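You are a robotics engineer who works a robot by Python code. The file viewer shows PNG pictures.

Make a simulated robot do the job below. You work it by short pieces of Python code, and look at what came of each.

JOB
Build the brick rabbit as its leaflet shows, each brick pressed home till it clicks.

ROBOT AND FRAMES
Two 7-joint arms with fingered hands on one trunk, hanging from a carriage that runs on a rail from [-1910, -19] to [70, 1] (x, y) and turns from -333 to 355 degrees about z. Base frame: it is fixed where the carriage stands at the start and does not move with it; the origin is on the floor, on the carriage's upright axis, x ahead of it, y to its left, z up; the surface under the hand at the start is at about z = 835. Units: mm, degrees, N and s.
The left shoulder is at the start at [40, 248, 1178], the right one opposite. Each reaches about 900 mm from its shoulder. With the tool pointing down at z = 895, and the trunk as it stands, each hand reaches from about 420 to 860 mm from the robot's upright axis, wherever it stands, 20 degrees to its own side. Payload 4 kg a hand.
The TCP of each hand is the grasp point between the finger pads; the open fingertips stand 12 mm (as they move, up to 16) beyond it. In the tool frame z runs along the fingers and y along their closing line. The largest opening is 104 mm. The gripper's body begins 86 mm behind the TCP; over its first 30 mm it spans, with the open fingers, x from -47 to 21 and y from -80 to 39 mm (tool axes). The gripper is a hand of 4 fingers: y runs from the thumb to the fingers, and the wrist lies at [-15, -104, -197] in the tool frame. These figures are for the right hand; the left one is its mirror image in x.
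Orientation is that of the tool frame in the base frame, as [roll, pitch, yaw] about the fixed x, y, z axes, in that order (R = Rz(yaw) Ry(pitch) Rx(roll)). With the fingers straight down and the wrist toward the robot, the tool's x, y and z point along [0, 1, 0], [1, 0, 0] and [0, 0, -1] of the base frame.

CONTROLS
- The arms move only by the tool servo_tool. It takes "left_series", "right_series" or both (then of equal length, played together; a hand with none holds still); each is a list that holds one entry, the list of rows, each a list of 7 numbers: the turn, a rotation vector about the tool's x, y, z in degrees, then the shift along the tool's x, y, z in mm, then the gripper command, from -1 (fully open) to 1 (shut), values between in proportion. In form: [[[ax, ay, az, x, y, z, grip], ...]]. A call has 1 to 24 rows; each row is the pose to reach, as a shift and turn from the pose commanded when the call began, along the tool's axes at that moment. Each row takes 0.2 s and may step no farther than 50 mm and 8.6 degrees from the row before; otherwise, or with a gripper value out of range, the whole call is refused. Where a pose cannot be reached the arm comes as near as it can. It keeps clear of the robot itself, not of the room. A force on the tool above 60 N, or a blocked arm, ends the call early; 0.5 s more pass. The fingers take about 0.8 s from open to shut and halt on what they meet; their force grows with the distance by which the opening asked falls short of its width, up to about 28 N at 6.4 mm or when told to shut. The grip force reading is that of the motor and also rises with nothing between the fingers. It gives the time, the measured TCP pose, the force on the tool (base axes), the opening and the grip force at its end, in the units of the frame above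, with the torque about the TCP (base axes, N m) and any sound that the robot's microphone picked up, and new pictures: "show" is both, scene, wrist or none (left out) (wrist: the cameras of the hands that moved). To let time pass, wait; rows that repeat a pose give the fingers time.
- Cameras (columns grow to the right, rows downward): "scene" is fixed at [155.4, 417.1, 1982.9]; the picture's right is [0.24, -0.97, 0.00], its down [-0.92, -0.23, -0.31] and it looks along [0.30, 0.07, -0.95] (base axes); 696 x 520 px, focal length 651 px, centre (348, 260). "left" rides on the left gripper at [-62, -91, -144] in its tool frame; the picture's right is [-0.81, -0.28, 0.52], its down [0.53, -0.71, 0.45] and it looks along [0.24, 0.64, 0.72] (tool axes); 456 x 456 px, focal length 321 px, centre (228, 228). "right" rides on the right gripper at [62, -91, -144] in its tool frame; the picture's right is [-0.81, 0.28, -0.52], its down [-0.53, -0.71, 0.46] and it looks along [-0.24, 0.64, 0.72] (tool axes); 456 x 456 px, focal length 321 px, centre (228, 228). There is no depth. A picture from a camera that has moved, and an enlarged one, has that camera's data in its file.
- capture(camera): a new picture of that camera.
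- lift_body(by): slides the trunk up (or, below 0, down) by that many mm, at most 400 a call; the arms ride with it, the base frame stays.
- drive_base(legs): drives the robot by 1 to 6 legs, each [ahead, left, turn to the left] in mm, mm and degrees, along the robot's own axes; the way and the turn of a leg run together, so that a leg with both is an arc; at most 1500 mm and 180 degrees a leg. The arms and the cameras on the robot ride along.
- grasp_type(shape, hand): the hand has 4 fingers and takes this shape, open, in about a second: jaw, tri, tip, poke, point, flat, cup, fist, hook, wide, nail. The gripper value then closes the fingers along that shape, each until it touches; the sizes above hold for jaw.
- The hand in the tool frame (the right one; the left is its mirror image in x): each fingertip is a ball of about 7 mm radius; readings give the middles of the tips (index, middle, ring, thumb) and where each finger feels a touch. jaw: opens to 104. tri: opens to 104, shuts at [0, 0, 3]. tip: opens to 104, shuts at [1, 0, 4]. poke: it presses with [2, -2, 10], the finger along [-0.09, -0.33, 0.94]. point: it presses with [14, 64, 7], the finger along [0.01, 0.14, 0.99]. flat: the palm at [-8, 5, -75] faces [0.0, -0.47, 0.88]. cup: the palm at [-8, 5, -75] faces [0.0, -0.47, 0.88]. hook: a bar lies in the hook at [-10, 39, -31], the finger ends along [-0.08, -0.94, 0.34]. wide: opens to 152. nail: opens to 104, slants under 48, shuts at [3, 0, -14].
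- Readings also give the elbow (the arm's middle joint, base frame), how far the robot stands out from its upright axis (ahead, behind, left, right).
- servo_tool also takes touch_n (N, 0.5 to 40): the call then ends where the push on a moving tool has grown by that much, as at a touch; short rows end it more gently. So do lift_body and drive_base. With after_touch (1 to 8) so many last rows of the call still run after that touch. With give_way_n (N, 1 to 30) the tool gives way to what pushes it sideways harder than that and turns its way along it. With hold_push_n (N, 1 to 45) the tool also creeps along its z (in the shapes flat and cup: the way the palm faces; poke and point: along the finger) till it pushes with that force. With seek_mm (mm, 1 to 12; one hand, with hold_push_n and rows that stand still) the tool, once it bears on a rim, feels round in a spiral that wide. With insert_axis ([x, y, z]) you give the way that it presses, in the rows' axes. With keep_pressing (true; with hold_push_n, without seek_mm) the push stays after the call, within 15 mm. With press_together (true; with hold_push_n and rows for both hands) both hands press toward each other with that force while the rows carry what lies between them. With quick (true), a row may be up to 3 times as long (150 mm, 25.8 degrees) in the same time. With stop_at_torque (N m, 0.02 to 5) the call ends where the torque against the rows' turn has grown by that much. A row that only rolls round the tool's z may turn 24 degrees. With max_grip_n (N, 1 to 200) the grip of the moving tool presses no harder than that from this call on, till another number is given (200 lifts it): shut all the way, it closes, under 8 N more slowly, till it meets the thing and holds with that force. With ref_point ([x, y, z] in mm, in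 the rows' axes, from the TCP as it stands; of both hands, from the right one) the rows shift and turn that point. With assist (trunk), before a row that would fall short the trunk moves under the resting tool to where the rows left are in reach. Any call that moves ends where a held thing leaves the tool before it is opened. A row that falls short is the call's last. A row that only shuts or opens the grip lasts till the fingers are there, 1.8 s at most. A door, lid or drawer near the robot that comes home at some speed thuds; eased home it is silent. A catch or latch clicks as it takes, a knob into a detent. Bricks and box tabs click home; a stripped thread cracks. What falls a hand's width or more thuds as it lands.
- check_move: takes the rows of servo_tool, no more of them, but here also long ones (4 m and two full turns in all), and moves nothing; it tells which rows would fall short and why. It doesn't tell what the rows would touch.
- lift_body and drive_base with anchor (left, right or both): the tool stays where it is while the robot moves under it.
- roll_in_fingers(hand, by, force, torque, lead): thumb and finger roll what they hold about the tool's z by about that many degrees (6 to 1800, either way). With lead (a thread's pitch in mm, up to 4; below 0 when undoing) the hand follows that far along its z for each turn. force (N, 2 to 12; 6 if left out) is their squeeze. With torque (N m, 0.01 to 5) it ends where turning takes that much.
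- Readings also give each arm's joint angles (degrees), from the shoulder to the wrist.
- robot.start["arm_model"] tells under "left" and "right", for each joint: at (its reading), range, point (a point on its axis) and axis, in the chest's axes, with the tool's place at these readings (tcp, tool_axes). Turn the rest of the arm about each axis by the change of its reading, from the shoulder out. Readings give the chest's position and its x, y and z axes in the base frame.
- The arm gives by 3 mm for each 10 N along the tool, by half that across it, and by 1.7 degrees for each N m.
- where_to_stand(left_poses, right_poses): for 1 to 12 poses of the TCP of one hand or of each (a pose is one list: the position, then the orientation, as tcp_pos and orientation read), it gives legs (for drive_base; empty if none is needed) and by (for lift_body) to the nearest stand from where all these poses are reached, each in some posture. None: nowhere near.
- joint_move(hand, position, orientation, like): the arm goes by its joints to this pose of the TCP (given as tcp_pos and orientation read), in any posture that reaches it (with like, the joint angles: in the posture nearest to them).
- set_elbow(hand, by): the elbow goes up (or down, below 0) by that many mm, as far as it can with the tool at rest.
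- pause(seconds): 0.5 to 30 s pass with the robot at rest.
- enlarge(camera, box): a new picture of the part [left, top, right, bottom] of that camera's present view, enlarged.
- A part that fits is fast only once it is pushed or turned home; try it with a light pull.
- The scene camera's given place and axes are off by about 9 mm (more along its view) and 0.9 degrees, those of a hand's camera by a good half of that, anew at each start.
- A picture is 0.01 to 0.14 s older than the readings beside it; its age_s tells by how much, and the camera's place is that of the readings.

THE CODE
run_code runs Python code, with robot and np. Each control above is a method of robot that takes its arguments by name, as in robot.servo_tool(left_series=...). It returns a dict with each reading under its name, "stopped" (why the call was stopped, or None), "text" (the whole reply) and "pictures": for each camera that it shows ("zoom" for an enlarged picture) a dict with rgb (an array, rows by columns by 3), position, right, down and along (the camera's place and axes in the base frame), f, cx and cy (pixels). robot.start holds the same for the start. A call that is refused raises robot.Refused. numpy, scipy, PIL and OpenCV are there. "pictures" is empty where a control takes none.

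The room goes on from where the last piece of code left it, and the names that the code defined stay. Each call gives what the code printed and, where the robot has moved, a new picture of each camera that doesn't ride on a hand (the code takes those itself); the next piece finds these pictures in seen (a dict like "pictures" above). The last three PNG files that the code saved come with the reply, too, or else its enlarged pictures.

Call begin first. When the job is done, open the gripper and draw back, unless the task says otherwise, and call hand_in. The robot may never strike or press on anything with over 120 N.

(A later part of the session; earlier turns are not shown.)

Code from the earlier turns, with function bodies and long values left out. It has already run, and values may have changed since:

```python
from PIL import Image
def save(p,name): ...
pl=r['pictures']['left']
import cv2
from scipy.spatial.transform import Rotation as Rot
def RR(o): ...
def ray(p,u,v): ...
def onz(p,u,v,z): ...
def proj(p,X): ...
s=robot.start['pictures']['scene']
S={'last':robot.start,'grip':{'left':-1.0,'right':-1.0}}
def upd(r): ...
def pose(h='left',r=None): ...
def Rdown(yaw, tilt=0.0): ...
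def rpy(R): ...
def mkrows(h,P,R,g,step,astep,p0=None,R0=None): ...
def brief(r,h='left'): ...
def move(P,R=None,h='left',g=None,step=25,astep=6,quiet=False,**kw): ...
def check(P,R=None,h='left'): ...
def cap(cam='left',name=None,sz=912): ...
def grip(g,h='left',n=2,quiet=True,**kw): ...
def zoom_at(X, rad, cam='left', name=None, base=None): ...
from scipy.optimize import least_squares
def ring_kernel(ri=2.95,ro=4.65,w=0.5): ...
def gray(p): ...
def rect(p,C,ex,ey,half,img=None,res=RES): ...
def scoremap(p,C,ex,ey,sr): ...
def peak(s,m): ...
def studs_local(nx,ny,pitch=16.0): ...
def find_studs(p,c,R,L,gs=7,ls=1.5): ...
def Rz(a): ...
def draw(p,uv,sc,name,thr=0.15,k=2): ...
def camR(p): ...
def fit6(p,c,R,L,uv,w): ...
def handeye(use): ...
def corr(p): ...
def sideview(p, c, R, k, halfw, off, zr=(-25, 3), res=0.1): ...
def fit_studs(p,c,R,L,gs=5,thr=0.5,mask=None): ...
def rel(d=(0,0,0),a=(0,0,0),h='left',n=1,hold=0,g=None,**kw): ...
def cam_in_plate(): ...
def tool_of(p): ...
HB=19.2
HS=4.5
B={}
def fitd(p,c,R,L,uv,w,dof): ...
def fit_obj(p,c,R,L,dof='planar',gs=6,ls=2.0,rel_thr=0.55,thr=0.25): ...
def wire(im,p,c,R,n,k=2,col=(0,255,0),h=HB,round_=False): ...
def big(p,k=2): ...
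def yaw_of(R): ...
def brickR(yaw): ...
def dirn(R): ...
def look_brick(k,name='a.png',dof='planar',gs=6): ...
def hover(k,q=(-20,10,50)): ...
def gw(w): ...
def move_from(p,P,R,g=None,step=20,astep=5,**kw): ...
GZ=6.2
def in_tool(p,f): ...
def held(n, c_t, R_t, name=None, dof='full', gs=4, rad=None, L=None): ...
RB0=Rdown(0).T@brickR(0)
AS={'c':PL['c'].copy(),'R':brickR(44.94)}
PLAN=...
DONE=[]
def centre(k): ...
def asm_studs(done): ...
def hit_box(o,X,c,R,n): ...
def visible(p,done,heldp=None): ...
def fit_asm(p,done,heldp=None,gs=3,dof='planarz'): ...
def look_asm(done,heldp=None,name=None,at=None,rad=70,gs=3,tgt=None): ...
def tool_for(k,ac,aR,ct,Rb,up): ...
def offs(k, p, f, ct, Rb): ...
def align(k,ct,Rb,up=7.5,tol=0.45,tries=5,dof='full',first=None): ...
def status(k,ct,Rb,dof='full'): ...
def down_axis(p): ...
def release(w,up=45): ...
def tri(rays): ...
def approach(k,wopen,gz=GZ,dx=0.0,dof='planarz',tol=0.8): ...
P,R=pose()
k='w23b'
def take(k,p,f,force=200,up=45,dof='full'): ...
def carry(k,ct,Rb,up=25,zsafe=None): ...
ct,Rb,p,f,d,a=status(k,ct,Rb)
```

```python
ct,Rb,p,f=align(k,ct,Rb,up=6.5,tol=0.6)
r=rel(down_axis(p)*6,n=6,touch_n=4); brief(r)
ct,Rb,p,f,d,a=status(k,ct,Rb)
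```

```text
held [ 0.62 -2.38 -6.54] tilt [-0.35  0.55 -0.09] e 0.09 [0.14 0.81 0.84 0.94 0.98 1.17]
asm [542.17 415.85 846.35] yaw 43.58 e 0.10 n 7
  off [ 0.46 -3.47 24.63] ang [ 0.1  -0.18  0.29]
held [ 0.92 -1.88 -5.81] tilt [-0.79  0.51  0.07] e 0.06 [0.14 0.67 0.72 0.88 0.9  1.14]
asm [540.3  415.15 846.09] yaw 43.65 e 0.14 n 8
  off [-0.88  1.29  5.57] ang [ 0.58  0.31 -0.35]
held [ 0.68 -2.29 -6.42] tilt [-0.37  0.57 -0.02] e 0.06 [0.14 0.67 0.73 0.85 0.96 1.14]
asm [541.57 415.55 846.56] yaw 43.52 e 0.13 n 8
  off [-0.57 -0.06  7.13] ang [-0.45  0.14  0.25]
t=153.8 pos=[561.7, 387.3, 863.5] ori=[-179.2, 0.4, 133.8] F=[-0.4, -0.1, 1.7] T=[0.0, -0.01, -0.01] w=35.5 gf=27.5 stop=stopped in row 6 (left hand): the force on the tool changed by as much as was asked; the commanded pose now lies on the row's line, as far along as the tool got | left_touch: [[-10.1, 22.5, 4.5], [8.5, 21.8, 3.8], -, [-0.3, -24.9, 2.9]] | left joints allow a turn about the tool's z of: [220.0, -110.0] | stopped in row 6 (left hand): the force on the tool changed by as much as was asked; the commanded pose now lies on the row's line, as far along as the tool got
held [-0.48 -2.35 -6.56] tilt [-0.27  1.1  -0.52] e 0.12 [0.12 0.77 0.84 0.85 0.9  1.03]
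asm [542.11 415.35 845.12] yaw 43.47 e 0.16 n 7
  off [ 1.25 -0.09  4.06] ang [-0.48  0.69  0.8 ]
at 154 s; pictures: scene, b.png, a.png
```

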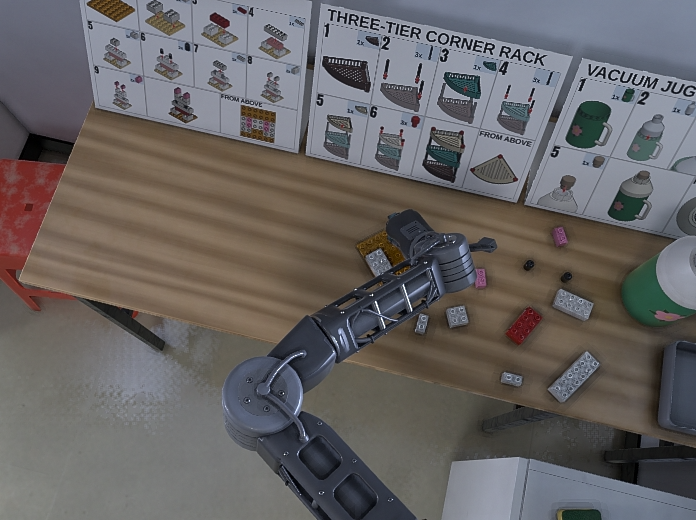

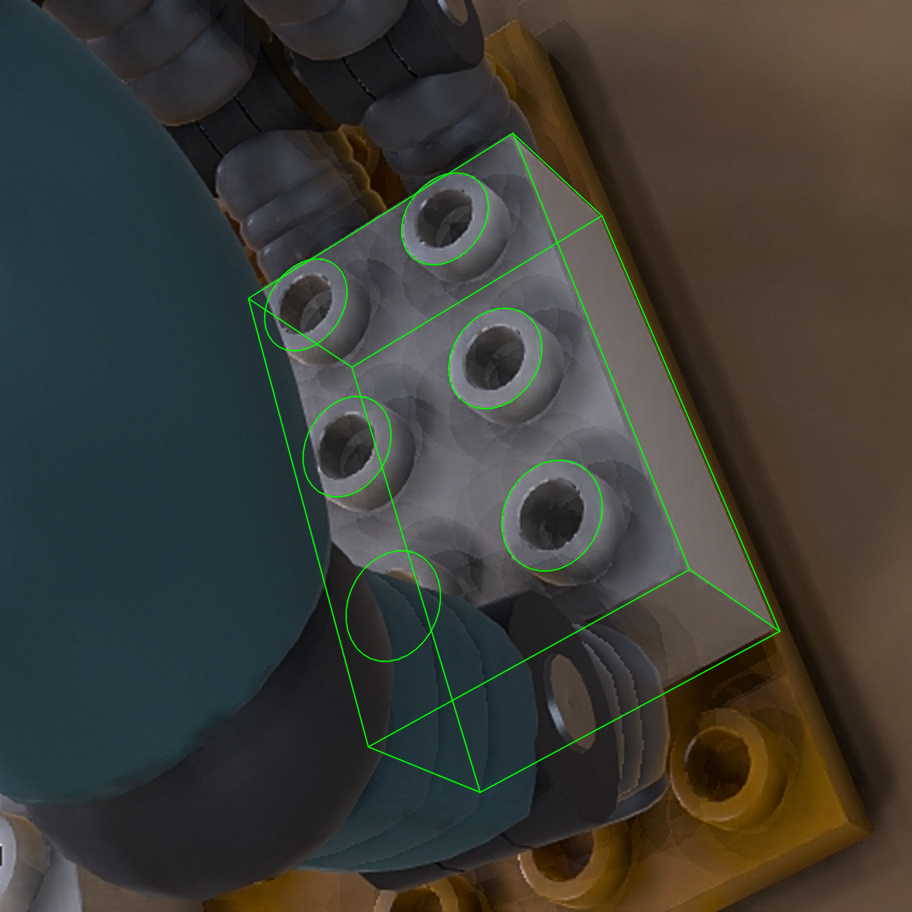

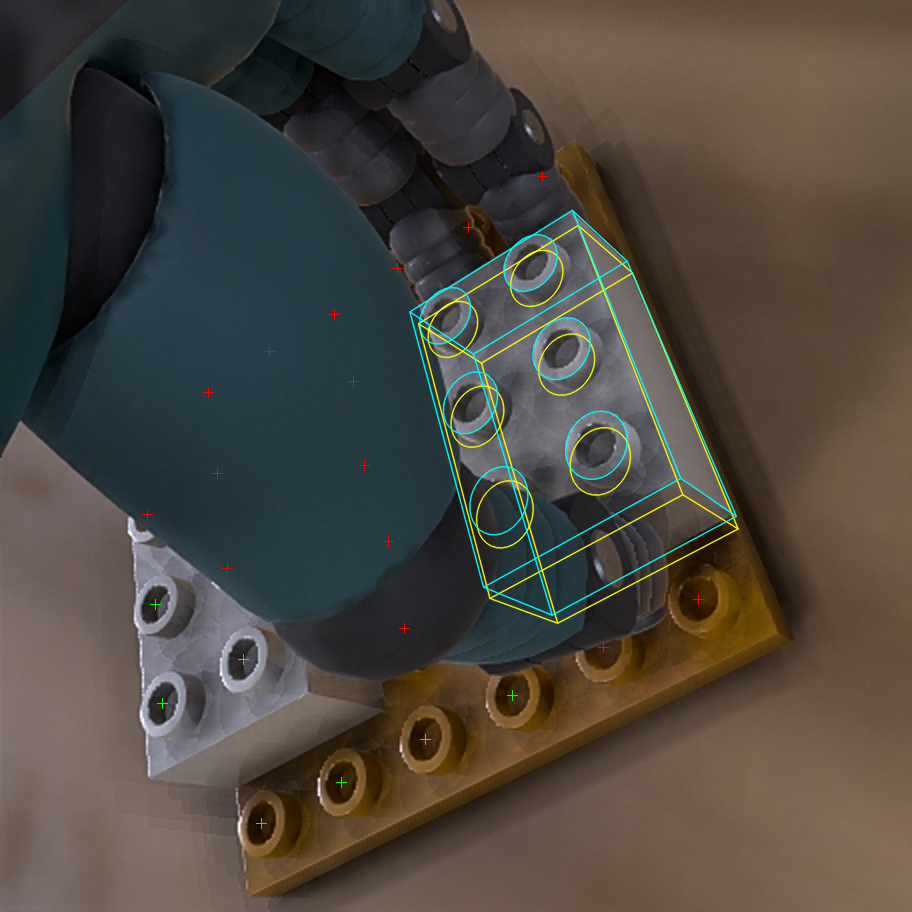

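```python
def settle(k,ct,Rb,p,f,d,a,tol=0.5,up=3.7,tries=5,dof='full',atol=1.0):
    for it in range(tries):
        if np.hypot(*d[:2])<tol and abs(a[2])<atol and d[2]<4.6: return ct,Rb,p,f,d,a,True
        P,R=tool_for(k,f['c'],f['R'],ct,Rb,up)
        r=move_from(p,P,R); print('   F',r['left_wrist_force'],r['stopped'], 'click' if 'click' in r['text'] else '')
        ct,Rb,p,f,d,a=status(k,ct,Rb,dof)
    return ct,Rb,p,f,d,a,bool(np.hypot(*d[:2])<tol+.1 and abs(a[2])<atol and d[2]<4.6)
ct,Rb,p,f,d,a,ok=settle(k,ct,Rb,p,f,d,a)
if ok:
    r=rel(n=10,hold_push_n=22); brief(r)
    ct,Rb,p,f,d,a=status(k,ct,Rb)
```

```text
F [0.9, 0.5, 0.7] None 
held [-0.35 -2.17 -6.36] tilt [-0.31  0.69 -0.5 ] e 0.10 [0.13 0.84 0.83 0.78 0.9  1.08]
asm [541.2  415.72 846.4 ] yaw 43.47 e 0.20 n 7
  off [-0.31  0.4   3.19] ang [-0.34 -0.44  0.3 ]
   F [-0.8, 0.1, -0.4] None 
held [-0.28 -2.16 -6.37] tilt [-0.35  0.55 -0.38] e 0.05 [0.16 0.81 0.8  0.85 0.93 1.1 ]
asm [540.07 416.13 846.2 ] yaw 43.03 e 0.13 n 7
  off [-0.38  0.48  2.96] ang [ 0.05 -0.05  0.2 ]
   F [0.6, -0.9, -2.1] None 
held [-0.34 -2.32 -6.49] tilt [-0.2   0.03 -0.47] e 0.12 [0.13 0.79 0.8  0.82 0.92 1.12]
asm [541.56 414.28 846.14] yaw 43.19 e 0.27 n 7
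  off [ 0.2  -0.11  4.18] ang [-0.07 -0.68  0.05]
t=157.6 pos=[561.3, 389.6, 856.6] ori=[-179.8, 1.0, 132.9] F=[-6.2, -0.8, 21.2] T=[-0.14, 0.11, 0.01] w=36.3 gf=27.5 stop=None | left_touch: [[-9.2, 20.5, 3.5], [8.0, 20.4, 2.9], -, [-0.9, -27.0, 3.0]] | left joints allow a turn about the tool's z of: [220.0, -110.0] | heard: click
held [ 0.34 -3.74 -7.51] tilt [-0.53  0.96 -0.23] e 0.02 [0.15 0.59 0.57 0.79 0.92 1.07]
asm [542.04 415.07 845.7 ] yaw 42.99 e 0.10 n 6
  off [-0.32  0.76 -0.77] ang [ 0.35 -0.17 -0.06]
at 158 s; pictures: scene, b.png, a.png
```

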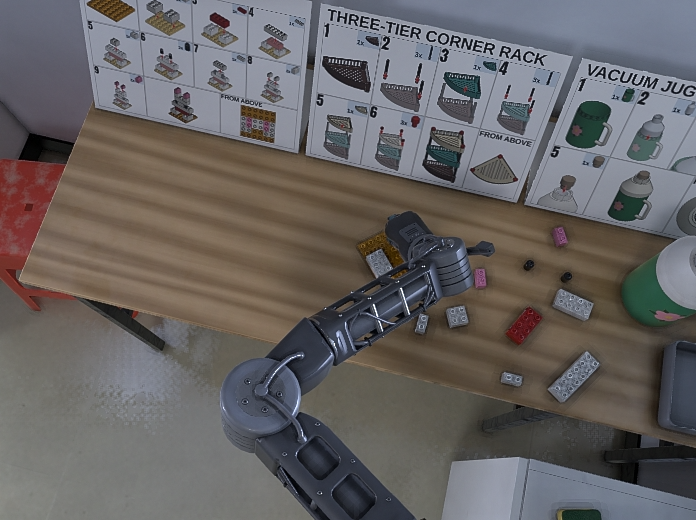

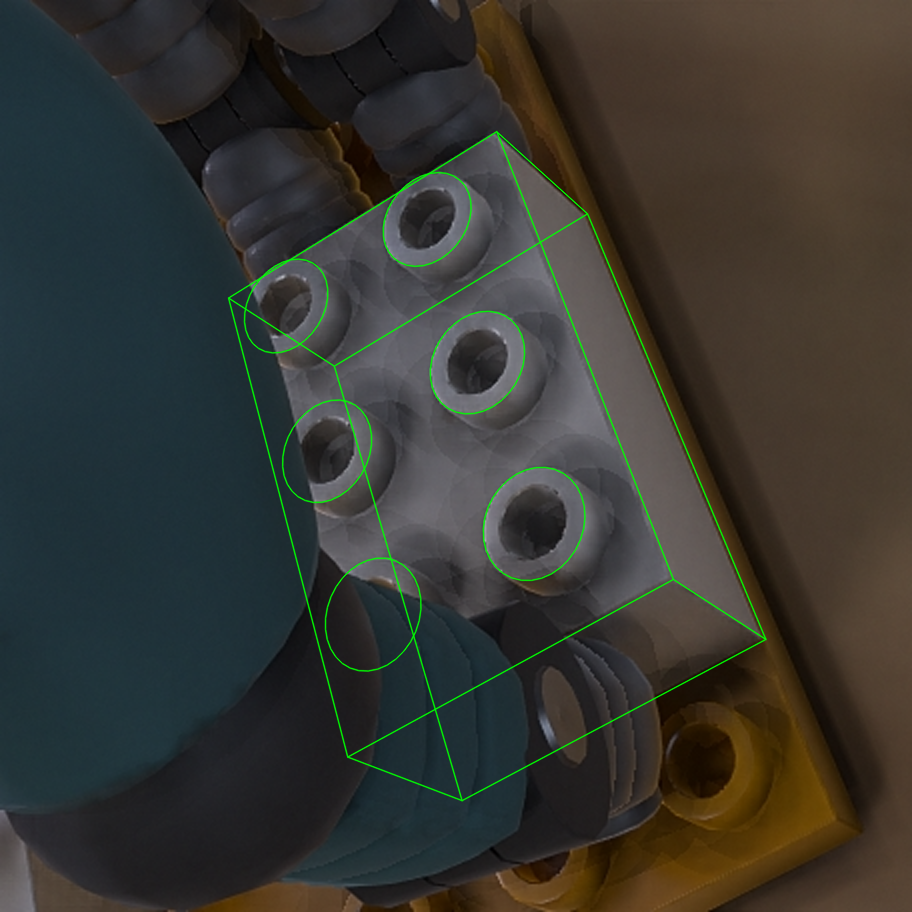

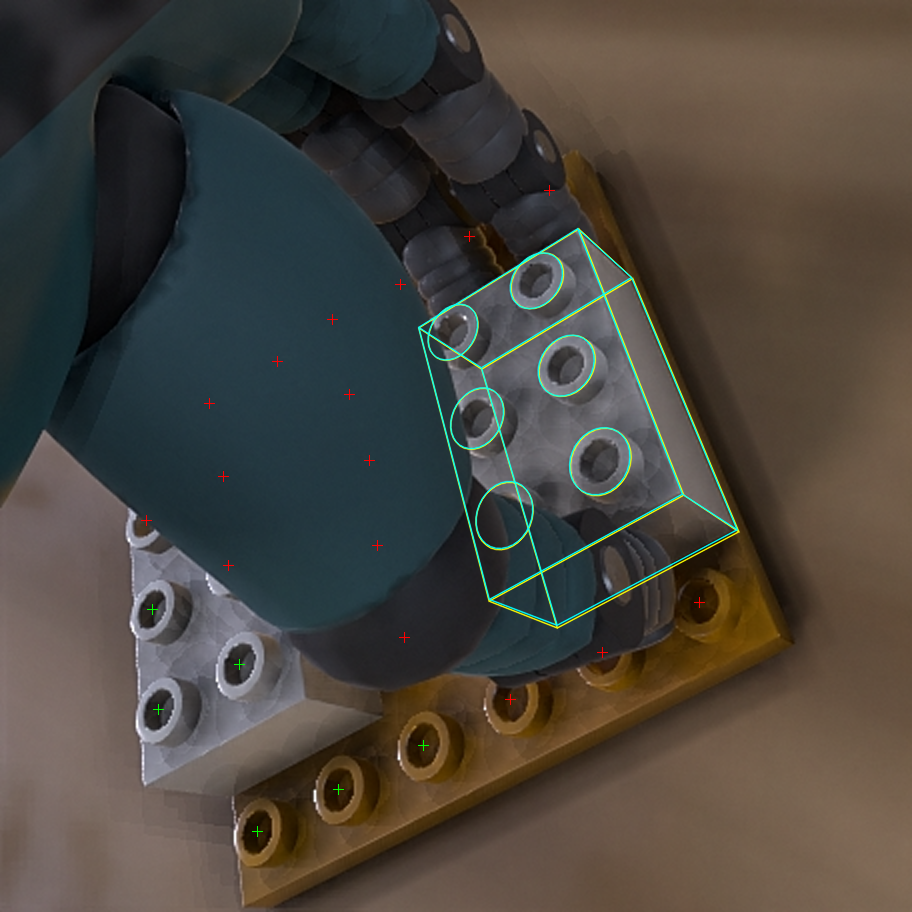

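```python
def release(w,up=45):
    r=upd(robot.pause(seconds=0.5)); F=r['left_wrist_force'][2]; print('F before release',r['left_wrist_force'])
    if F>5: r=rel((0,0,-0.36*(F-3))); print(' eased',r['left_wrist_force'])
    r=grip(gw(w),n=3); brief(r)
    r=rel((0,0,-up),n=5); brief(r)
def survey(name='a.png',q=(-35,15,70),yawoff=0,rad=78):
    top=max(PLAN[d][4] for d in DONE)*HB
    R=Rdown(dirn(AS['R'])+yawoff); P=AS['c']+[0,0,top]-R@np.array([q[0],q[1],q[2]-top*0.2])
    move(P,R,g=-1,quiet=True)
    p,f=look_asm(DONE,None,name,at=AS['c']+[0,0,top*0.4],rad=rad+top*0.15,gs=4)
    L=f['L']; m0=(L[:,2]==0)*f['w']
    c,R,e=fitd(p,f['c'],f['R'],L,f['uv'],m0,'planarz') if m0.sum()>5 else (f['c'],f['R'],0)
    for lv in sorted(set(L[:,2])):
        for side in (-1,1):
            m=(L[:,2]==lv)&(f['w']>0)&(np.sign(L[:,0])==side)
            if not m.any(): continue
            dz=[]
            for l,uv in zip(L[m],f['uv'][m]):
                o,d=ray(p,*uv); X=c+R@l; A=np.c_[d,-R[:,2]]; t=np.linalg.lstsq(A,X-o,rcond=None)[0]; dz.append(t[1])
            print('level',round(lv/HB),'side',side,'height error',np.round(dz,1) if lv else round(np.mean(dz),2))
    AS['c'][:2]=f['c'][:2]; AS['R']=f['R']
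    return p,f
AS['c'][:2]=f['c'][:2]; AS['R']=f['R']
release(62); DONE.append('w23b')
p,f=survey()
```

```text
F before release [-6.1, -0.6, 21.1]
 eased [-0.3, 0.5, 10.0]
t=160.4 pos=[560.2, 387.7, 858.0] ori=[-179.8, 0.7, 132.7] F=[0.1, 0.2, 0.7] T=[0.02, -0.02, -0.03] w=63.1 gf=0.1 stop=None | left joints allow a turn about the tool's z of: [220.0, -110.0]
t=161.8 pos=[560.8, 387.9, 898.0] ori=[-179.7, 0.8, 132.3] F=[-0.3, 0.9, -0.4] T=[-0.01, 0.0, 0.04] w=62.6 gf=0.0 stop=None | left joints allow a turn about the tool's z of: [230.0, -110.0]
asm [541.27 414.48 845.91] yaw 43.16 e 0.12 n 32
level 0 side -1 height error -0.01
level 0 side 1 height error -0.01
level 1 side -1 height error [ 0.1  0.   0.   0.  -0.   0. ]
level 1 side 1 height error [ 0.1  0.  -0.  -0.   0.   0.1]
at 164 s; pictures: scene, a.png
```

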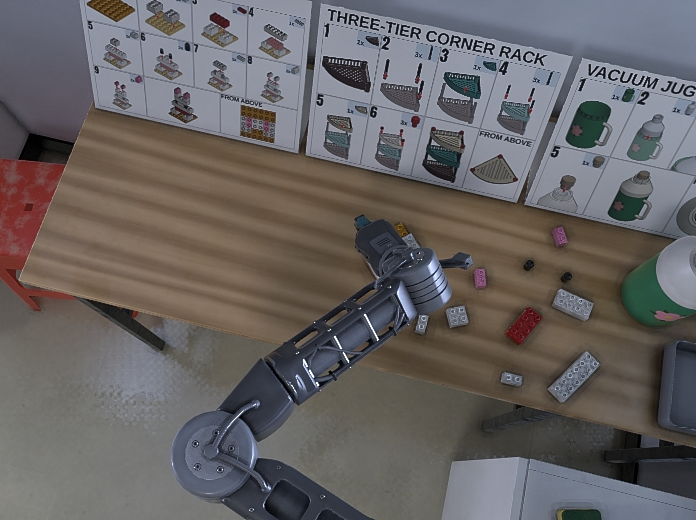

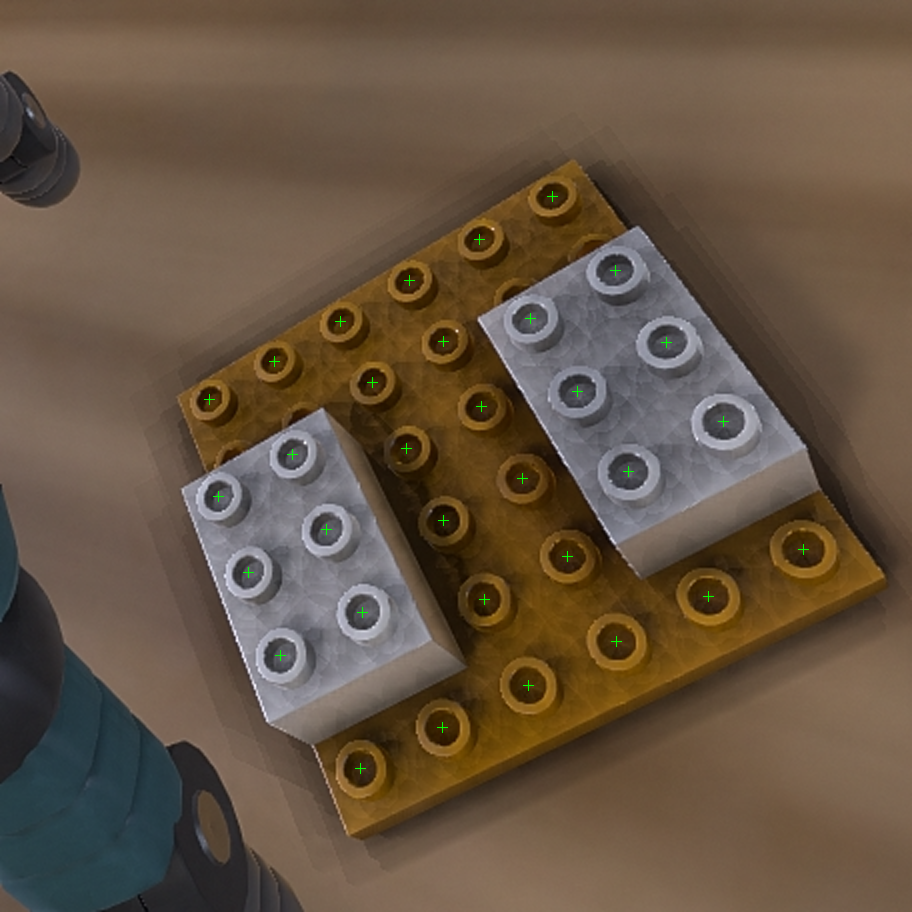

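```python
k='red'
p,f=approach(k,50,gz=8)
```

```text
t=169.7 pos=[440.2, 159.7, 909.3] ori=[-179.9, -0.3, 149.4] F=[-0.1, 0.4, 0.7] T=[0.03, 0.01, -0.02] w=59.6 gf=0.0 stop=None | left joints allow a turn about the tool's z of: [300.0, -30.0]
red [468.59 154.55 856.92] yaw 61.93 e 0.05 8 [1.11 1.1  1.15 1.13 1.08 1.1  1.15 1.07]
t=171.0 pos=[471.9, 154.9, 875.7] ori=[-179.8, 0.1, 152.3] F=[-0.4, -0.9, 0.2] T=[0.05, 0.01, 0.0] w=49.4 gf=0.1 stop=None | left joints allow a turn about the tool's z of: [110.0, -30.0]
red [469.   153.97 858.23] yaw 61.89 e 0.11 6 [0.   0.16 1.1  1.13 1.14 1.03 1.17 0.97]
[ 2.38 -1.73 16.35]
t=172.5 pos=[469.7, 155.2, 850.2] ori=[-179.6, 0.1, 151.6] F=[0.0, 0.0, -0.6] T=[-0.01, 0.03, -0.02] w=49.7 gf=0.0 stop=None | left joints allow a turn about the tool's z of: [110.0, -40.0]
red [468.58 152.51 858.02] yaw 61.94 e 0.15 5 [0.   0.01 0.73 0.62 1.09 0.99 1.22 0.98]
[ 0.45 -0.91 -8.32]
[330.0, 394.7, 1164.5] [90.0, 31.9, -110.2, 112.6, 60.7, -101.5, 144.9]
at 172 s; pictures: scene, a.png, b.png
```

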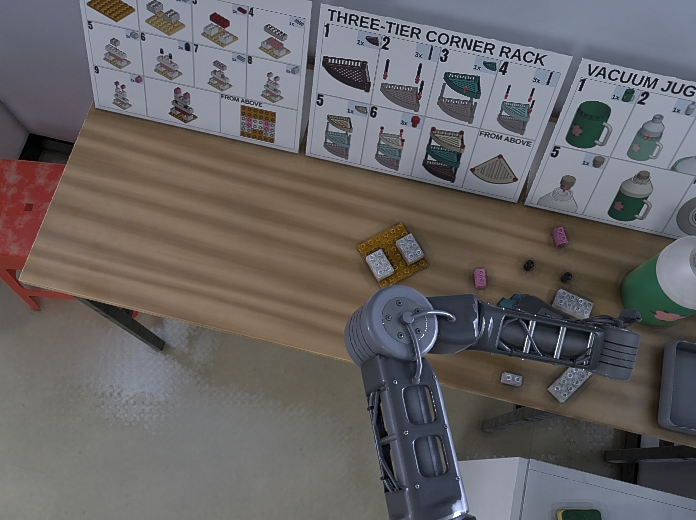

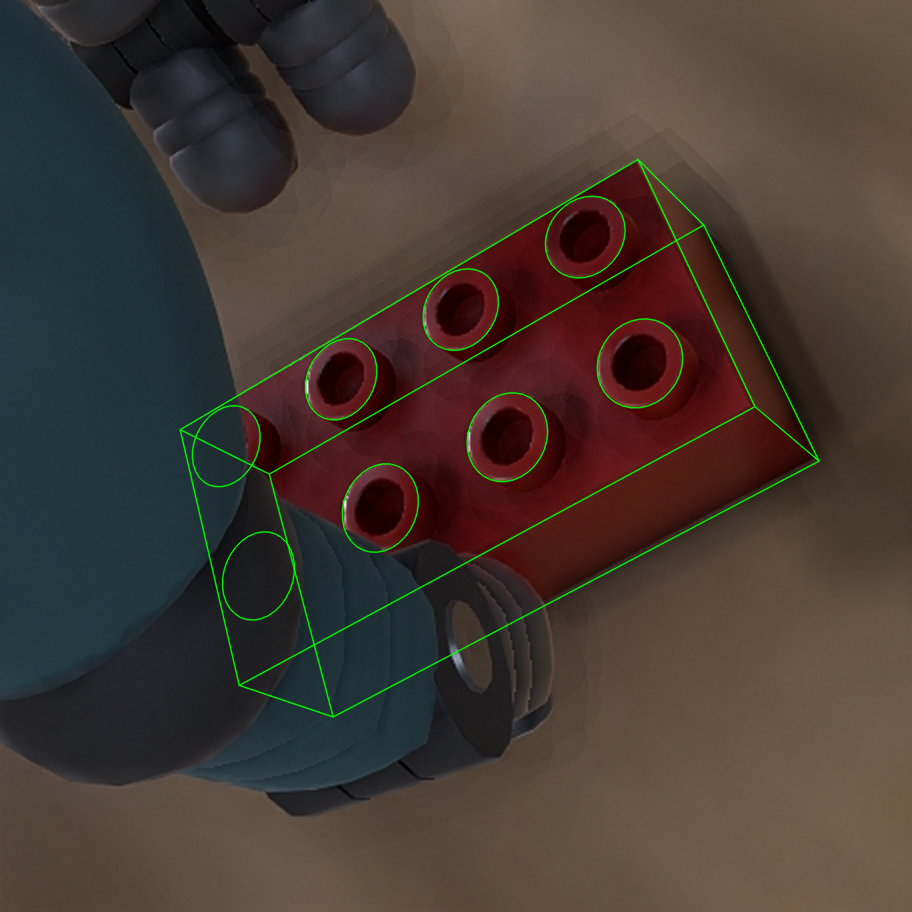

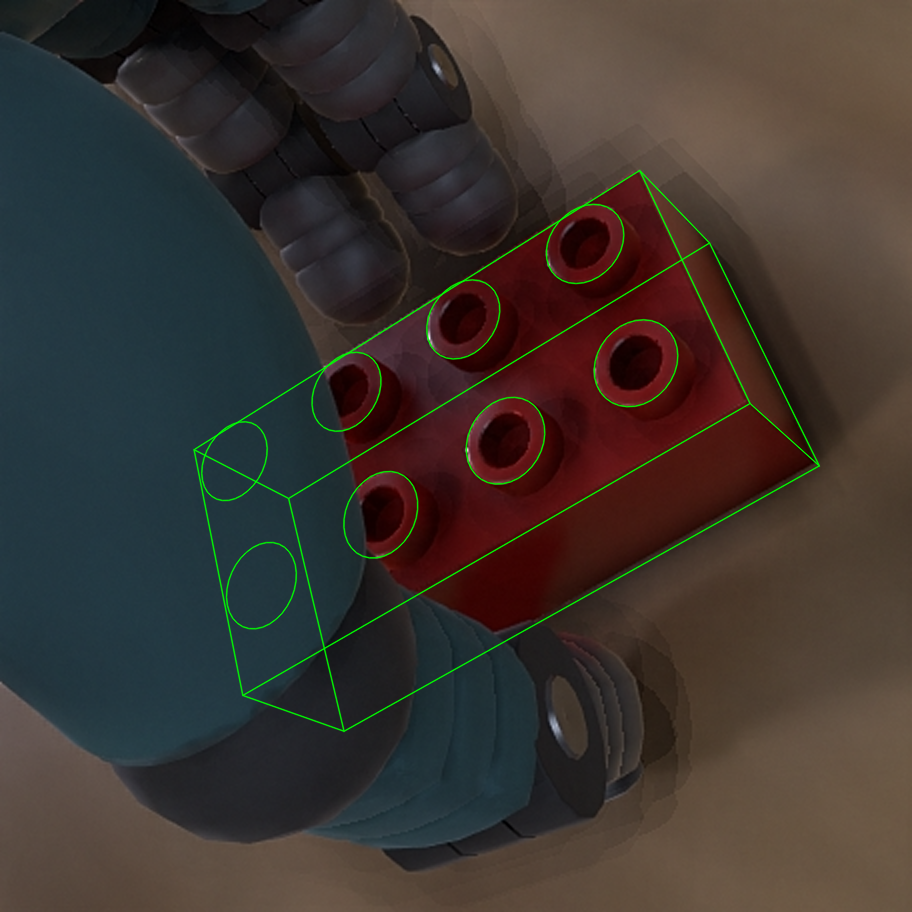

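```python
ct,Rb=take(k,p,f)
carry(k,ct,Rb)
ct,Rb,p,f,d,a=status(k,ct,Rb)
```

```text
t=174.5 pos=[469.8, 155.3, 850.5] ori=[-179.7, 0.1, 151.6] F=[-0.2, 0.7, 0.5] T=[0.01, -0.01, 0.0] w=22.3 gf=28.5 stop=None | left_touch: [[-8.3, 14.8, 3.7], [6.7, 14.6, 3.9], -, [-1.1, -15.4, 2.6]] | left joints allow a turn about the tool's z of: [110.0, -40.0]
t=176.0 pos=[471.9, 153.7, 897.2] ori=[-179.6, 0.1, 151.6] F=[-0.2, -0.5, 0.4] T=[0.04, 0.01, 0.02] w=22.3 gf=28.3 stop=None | left_touch: [[-8.2, 14.4, 4.0], [8.0, 15.0, 3.7], -, [-0.6, -15.9, 3.1]] | left joints allow a turn about the tool's z of: [300.0, -30.0]
held [ 0.1  -1.6  -8.62] tilt [ 0.53 -0.24 -1.03] e 0.09 [0.   0.01 0.43 0.64 1.12 1.17 1.11 0.9 ]
t=179.3 pos=[540.6, 416.2, 907.1] ori=[179.1, -0.2, 132.1] F=[0.3, 0.5, -1.2] T=[0.03, 0.0, 0.0] w=22.2 gf=28.2 stop=None | left_touch: [[-9.6, 14.6, 3.8], [10.3, 14.8, 3.5], -, [-1.1, -17.4, 2.6]] | left joints allow a turn about the tool's z of: [230.0, -100.0]
t=180.0 pos=[540.4, 414.6, 900.4] ori=[179.5, -0.5, 132.1] F=[0.2, 0.2, 0.3] T=[0.0, -0.03, 0.03] w=22.2 gf=27.6 stop=None | left_touch: [[-9.0, 15.1, 4.7], [10.3, 15.5, 3.8], -, [-0.6, -17.4, 3.4]] | left joints allow a turn about the tool's z of: [230.0, -110.0]
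[170.1, 544.1, 1187.5] [103.4, 70.9, -117.0, 111.4, 49.8, -73.6, 92.5]
held [ 0.29 -1.8  -8.55] tilt [ 0.34  0.48 -2.07] e 0.04 [0.   0.01 0.33 0.47 0.92 1.   1.05 0.87]
asm [541.06 413.81 845.26] yaw 43.09 e 0.17 n 16
  off [-0.84 -2.76 24.82] ang [0.23 0.98 1.08]
at 180 s; pictures: scene, b.png, a.png
```

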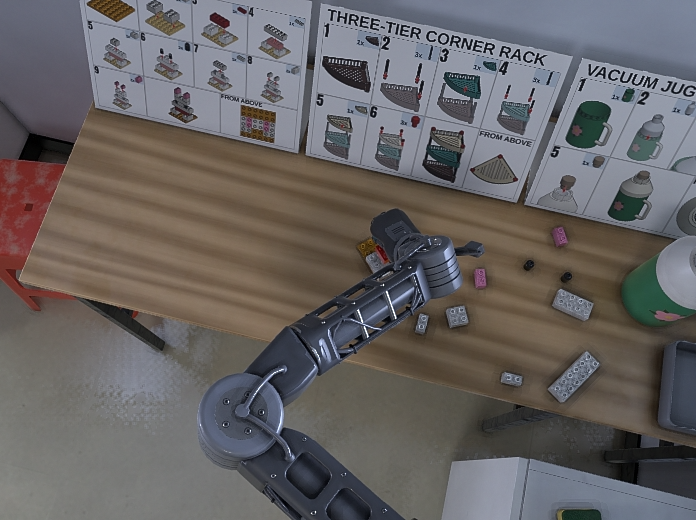

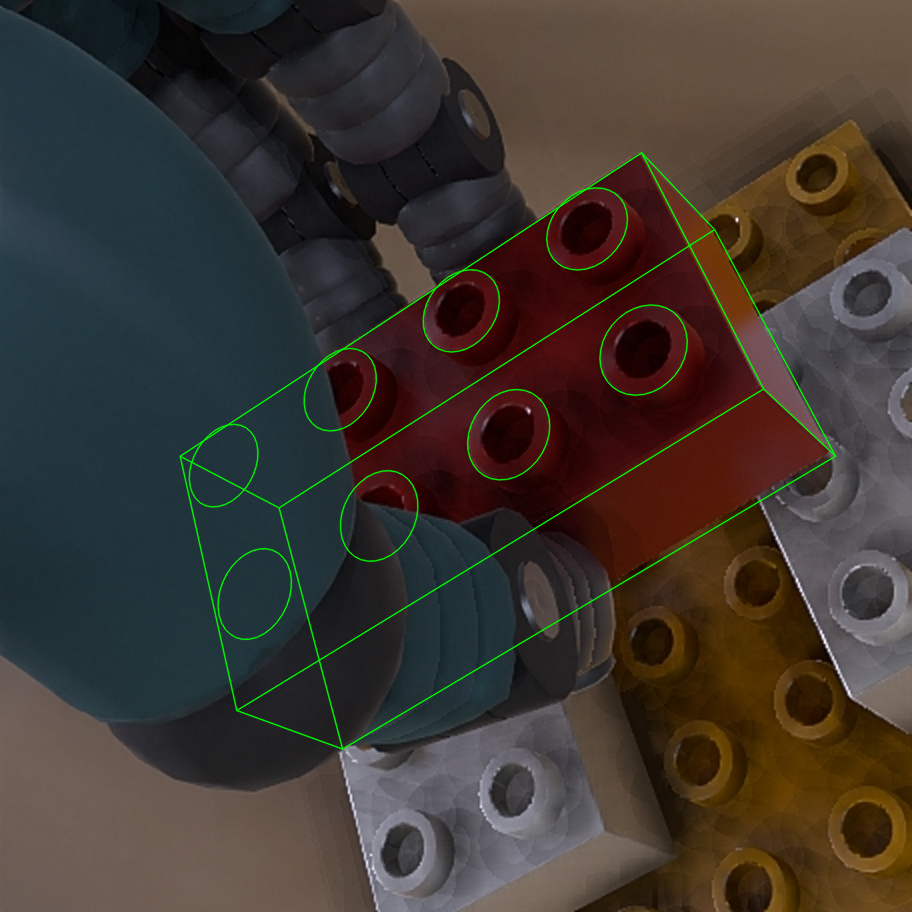

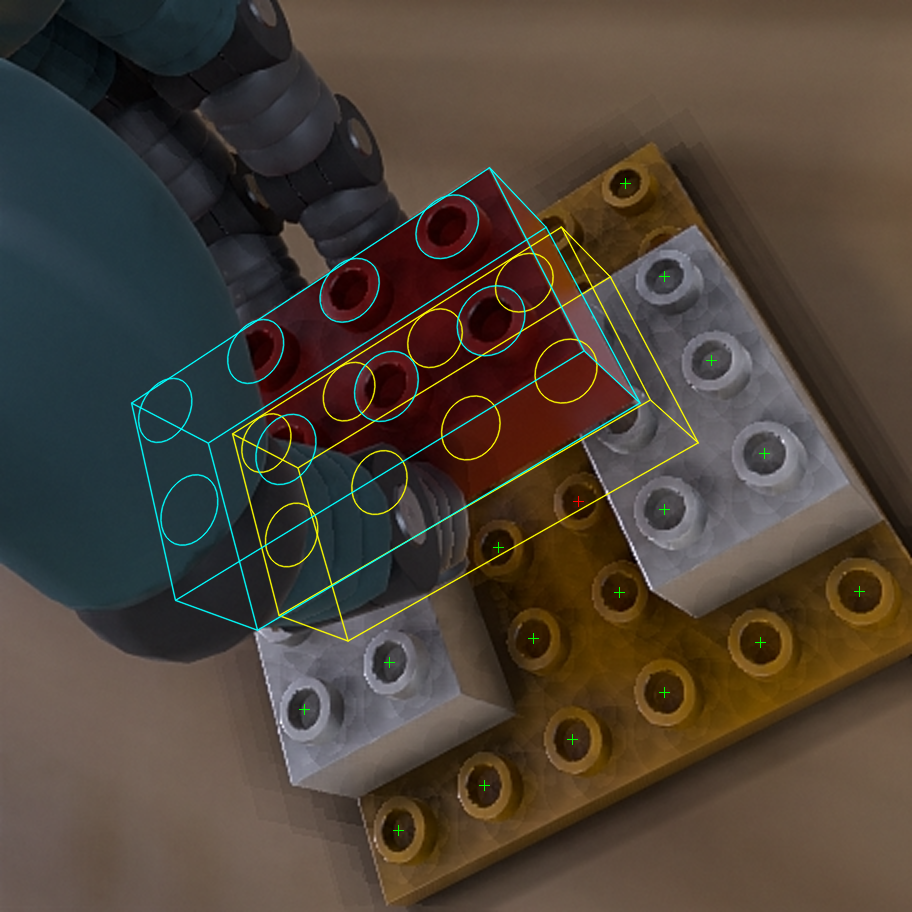

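```python
def model_segments(n,camL,round_=False):
    a,b=n[0]*8-.12,n[1]*8-.12; zt,zb=-HS,-HS-HB; segs=[]
    def line(A,Bq,w=1.0):
        A=np.array(A,float);Bq=np.array(Bq,float); Ln=np.linalg.norm(Bq-A); m=max(1,int(Ln/3.5))
        for q in range(m):
            t=(0.06+0.88*(q+np.linspace(0.1,0.9,7))/m)[:,None]; segs.append((A+(Bq-A)*t,w))
    if not round_:
        sx=np.sign(camL[0]); sy=np.sign(camL[1]); vx=abs(camL[0])>a+8; vy=abs(camL[1])>b+8
        line([-a,-sy*b,zt],[a,-sy*b,zt]); line([-sx*a,-b,zt],[-sx*a,b,zt])
        line([-a,sy*b,zt],[a,sy*b,zt],.4); line([sx*a,-b,zt],[sx*a,b,zt],.4)
        if vy: line([-a,sy*b,zb],[a,sy*b,zb]); line([-sx*a,sy*b,zt],[-sx*a,sy*b,zb])
        if vx: line([sx*a,-b,zb],[sx*a,b,zb]); line([sx*a,-sy*b,zt],[sx*a,-sy*b,zb])
        if vx and vy: line([sx*a,sy*b,zt],[sx*a,sy*b,zb],.4)
    else:
        th=np.arctan2(camL[1],camL[0]); ra=RAD1
        def arc(r_,z_,t0,t1,m,w):
            for q in range(m):
                t=t0+(t1-t0)*(q+np.linspace(.1,.9,7))/m; segs.append((np.c_[r_*np.cos(t),r_*np.sin(t),t*0+z_],w))
        dt=np.arccos(ra/np.hypot(*camL[:2]))
        arc(ra,zb,th-dt,th+dt,8,1); arc(ra,zt,th-dt,th+dt,8,.5); arc(ra,zt,th+dt,th+dt+.8,2,1); arc(ra,zt,th-dt-.8,th-dt,2,1)
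        for s_ in (1,-1):
            t=th+s_*dt; line([ra*np.cos(t),ra*np.sin(t),zt],[ra*np.cos(t),ra*np.sin(t),zb])
    return segs
RAD1=7.85
def edge_meas(p,c,R,n,sr,round_=False):
    if 'lg' not in p: p['lg']=cv2.GaussianBlur(np.log(p['rgb'].astype(np.float32)+10),(0,0),0.7)
    camL=R.T@(p['position']-c); sc=p['f']/((c-p['position'])@p['along']); out=[]
    ts=np.arange(-sr*sc-1,sr*sc+1.01,0.5); H,W=p['rgb'].shape[:2]
    for X,w in model_segments(n,camL,round_):
        uv=proj(p,c+X@R.T)
        if uv.min()<8 or uv.max()>W-8: continue
        tg=np.gradient(uv,axis=0); tg/=np.linalg.norm(tg,axis=1)[:,None]; nr=np.c_[-tg[:,1],tg[:,0]]
        Q=(uv[:,None]+ts[None,:,None]*nr[:,None]-.5).astype(np.float32)
        im=cv2.remap(p['lg'],Q[...,0],Q[...,1],cv2.INTER_LINEAR)
        gr=np.gradient(im,axis=1)*2; g=np.linalg.norm(gr.mean(0),axis=1)
        i=int(np.argmax(g[1:-1]))+1
        if g[i]<0.03 or g[i]<g[i-1] or g[i]<g[i+1]: continue
        coh=g[i]/np.linalg.norm(gr[:,i],axis=1).mean()
        if coh<0.9: continue
        di=0.5*(g[i-1]-g[i+1])/(g[i-1]-2*g[i]+g[i+1]-1e-9)
        out.append((X[3],uv[3]+nr[3]*(ts[i]+.5*di),nr[3],w*min(1,g[i]/0.08)))
    return out
def refine(p,f,n,L,srs=(1.0,0.6,0.4),prior=None,round_=False):
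    c,R=f['c'],f['R']; ws=f['w']*(f['sc']>0.72*f['sc'].max())
    for sr in srs:
        E=edge_meas(p,c,R,n,sr,round_)
        X=np.array([e[0] for e in E]);U=np.array([e[1] for e in E]);N=np.array([e[2] for e in E]);Wt=np.array([e[3] for e in E])
        def un(x): return c+R@x[:3],R@Rot.from_rotvec(x[3:],degrees=True).as_matrix()
        def fn(x):
            cc,Rr=un(x)
            res=[((proj(p,cc+X@Rr.T)-U)*N).sum(1)*Wt*0.6,((proj(p,cc+L@Rr.T)-f['uv'])*ws[:,None]*2.0).ravel(),x*[.01,.01,.01,.01,.01,.01 if not round_ else 1]]
            if prior is not None: res.append(prior(cc,Rr))
            return np.concatenate(res)
        o=least_squares(fn,np.zeros(6),loss='cauchy',f_scale=0.5); c,R=un(o.x)
    er=o.fun[:len(E)]/Wt/.6
    g=dict(f); g.update(c=c,R=R,E=U,er=er,ee=float(np.median(np.abs(er)))); return g
def held(n,c_t,R_t,name=None,dof='full',gs=4,rad=None,srs=(1.0,0.6,0.4)):
    n=tuple(n); L=studs_local(*n); rd=n==(1,1)
    P,Rt=pose(); p=corr(zoom_at(P+Rt@(c_t+[-max(0,n[0]-2)*3,0,10]),rad or min(44,8*np.hypot(*n)+12))); P,Rt=tool_of(p)
    f=fit_obj(p,P+Rt@c_t,Rt@R_t,L,'full' if len(L)>=4 and dof=='full' else ('xy' if rd else 'planar'),gs=gs,rel_thr=0.65)
    f=refine(p,f,n,L,srs=srs,round_=rd)
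    ct,Rb=in_tool(p,f)
    print('held',ct,'tilt',Rot.from_matrix(Rb@RB0.T).as_rotvec(degrees=True),'e %.2f edge %.2f/%d'%(f['e'],f['ee'],len(f['er'])),f['sc'])
    if name:
        im=wire(big(p),p,f['c'],f['R'],n,round_=rd)
        for u,e in zip(f['E'],f['er']): cv2.circle(im,(int(u[0]*2),int(u[1]*2)),3,(0,255,255) if abs(e)<1 else (255,0,255),1)
        Image.fromarray(im).save(name)
    return ct,Rb
for i in range(2): ct2,Rb2=held((4,2),ct,Rb,'b.png')
```

```text
held [ 0.83 -0.68 -6.91] tilt [-0.66  0.62 -2.26] e 0.05 edge 0.39/54 [0.   0.   0.3  0.51 0.92 1.06 1.07 0.95]
held [ 0.83 -0.69 -6.91] tilt [-0.67  0.59 -2.27] e 0.04 edge 0.38/52 [0.   0.   0.3  0.51 0.92 1.07 1.08 0.96]
at 180 s; pictures: b.png
```

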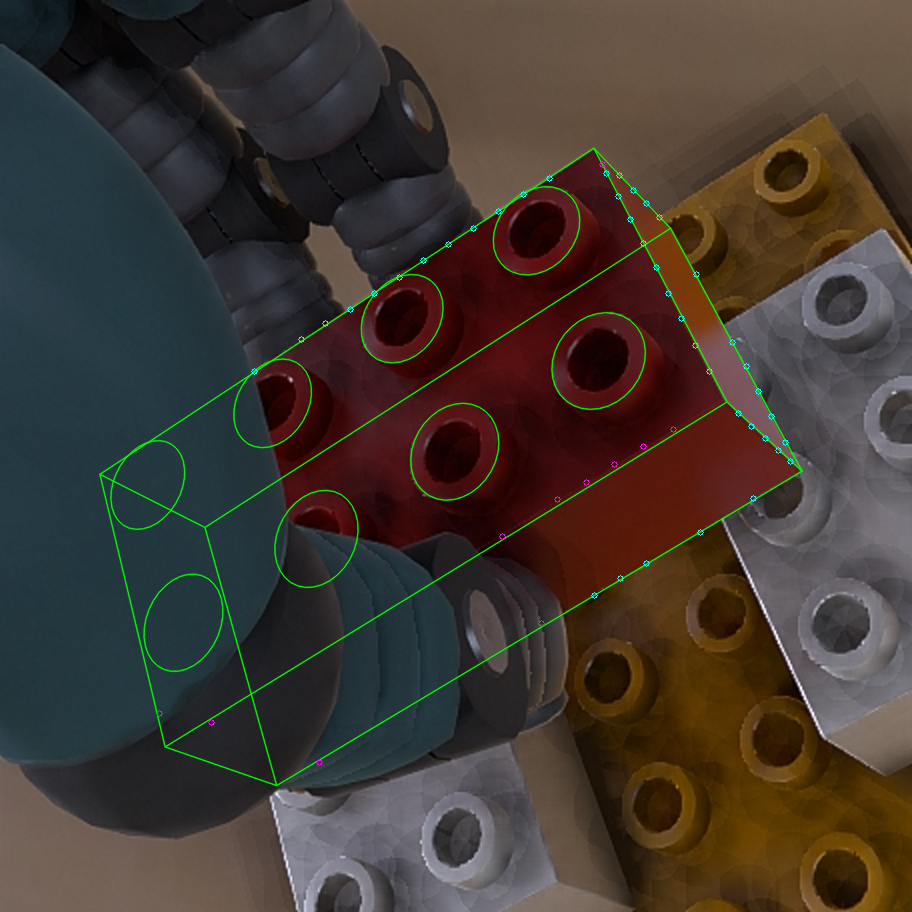

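```python
p,f=look_asm(DONE,(ct,Rb,(4,2)),None,at=AS['c']+AS['R']@np.array([20,-5,10]),rad=60)
cb=f['c']+f['R']@centre('w23b')
pz=corr(zoom_at(cb-[0,0,10],36))
print(pz['position']-p['position'])
camL=f['R'].T@(pz['position']-cb); print(camL)
E=edge_meas(pz,cb,f['R'],(2,3),1.0)
im=wire(big(pz),pz,cb,f['R'],(2,3))
sc=pz['f']/((cb-pz['position'])@pz['along'])
cen=proj(pz,cb-[0,0,14])
for X,u,nr,w in E:
    u0=proj(pz,cb+f['R']@X); e=(u-u0)@nr*np.sign((u0-cen)@nr)/sc
    print(X,'%.2f'%e,end=' | ')
    cv2.circle(im,(int(u[0]*2),int(u[1]*2)),3,(255,0,255),1)
Image.fromarray(im).save('a.png'); Image.fromarray(big(pz)).save('b.png')
```

```text
asm [541.04 413.8  845.29] yaw 43.08 e 0.15 n 14
[0. 0. 0.]
[ 28.76 -90.29 178.74]
[-9.32 23.88 -4.5 ] 0.80 | [-6.21 23.88 -4.5 ] 0.16 | [-3.11 23.88 -4.5 ] 0.15 | [ 0.   23.88 -4.5 ] 0.13 | [ 3.11 23.88 -4.5 ] 0.13 | [ 6.21 23.88 -4.5 ] 0.15 | [ 9.32 23.88 -4.5 ] 0.15 | [12.42 23.88 -4.5 ] 0.14 | [-15.88 -19.4   -4.5 ] 0.02 | [-15.88 -16.16  -4.5 ] 0.02 | [-15.88 -12.93  -4.5 ] 0.03 | [-15.88  -9.7   -4.5 ] 0.04 | [-15.88  -6.47  -4.5 ] 0.02 | [-15.88  -3.23  -4.5 ] 0.03 | [-15.88   0.    -4.5 ] 0.02 | [-15.88   3.23  -4.5 ] 0.04 | [-15.88  16.16  -4.5 ] 0.93 | [-12.42 -23.88  -4.5 ] -0.23 | [ -9.32 -23.88  -4.5 ] -0.24 | [ -6.21 -23.88  -4.5 ] -0.26 | [ -3.11 -23.88  -4.5 ] -0.24 | [  0.   -23.88  -4.5 ] -0.26 | [  3.11 -23.88  -4.5 ] -0.27 | [  6.21 -23.88  -4.5 ] -0.27 | [  9.32 -23.88  -4.5 ] -0.27 | [ 12.42 -23.88  -4.5 ] -0.30 | [15.88 16.16 -4.5 ] 0.65 | [15.88 19.4  -4.5 ] 0.39 | [-12.42 -23.88 -23.7 ] -0.41 | [ -9.32 -23.88 -23.7 ] -0.41 | [ -6.21 -23.88 -23.7 ] -0.41 | [ -3.11 -23.88 -23.7 ] -0.41 | [  0.   -23.88 -23.7 ] -0.43 | [  3.11 -23.88 -23.7 ] -0.42 | [  6.21 -23.88 -23.7 ] -0.42 | [  9.32 -23.88 -23.7 ] -0.43 | [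 12.42 -23.88 -23.7 ] -0.42 | [-15.88 -23.88  -7.34] -0.22 | [-15.88 -23.88 -10.72] -0.21 | [-15.88 -23.88 -14.1 ] -0.20 | [-15.88 -23.88 -17.48] -0.20 | [-15.88 -23.88 -20.86] -0.18 | [ 15.88 -19.4  -23.7 ] 0.22 | [ 15.88 -16.16 -23.7 ] 0.20 | [ 15.88 -12.93 -23.7 ] 0.19 | [ 15.88  -9.7  -23.7 ] 0.18 | [ 15.88  -6.47 -23.7 ] 0.16 | [ 15.88  -3.23 -23.7 ] 0.16 | [ 15.88   0.   -23.7 ] 0.15 | [ 15.88   3.23 -23.7 ] 0.16 | [ 15.88   6.47 -23.7 ] 0.16 | [ 15.88   9.7  -23.7 ] 0.15 | [ 15.88  12.93 -23.7 ] 0.14 | [ 15.88  16.16 -23.7 ] 0.14 | [ 15.88  19.4  -23.7 ] 0.11 | [15.88 23.88 -7.34] -0.08 | [ 15.88  23.88 -10.72] -0.11 | [ 15.88  23.88 -14.1 ] -0.11 | [ 15.88  23.88 -17.48] -0.16 | [ 15.88  23.88 -20.86] 0.31 | [ 15.88 -23.88 -14.1 ] 0.86 | [ 15.88 -23.88 -17.48] 0.62 | [ 15.88 -23.88 -20.86] 0.39 |
at 180 s; pictures: a.png, b.png
```

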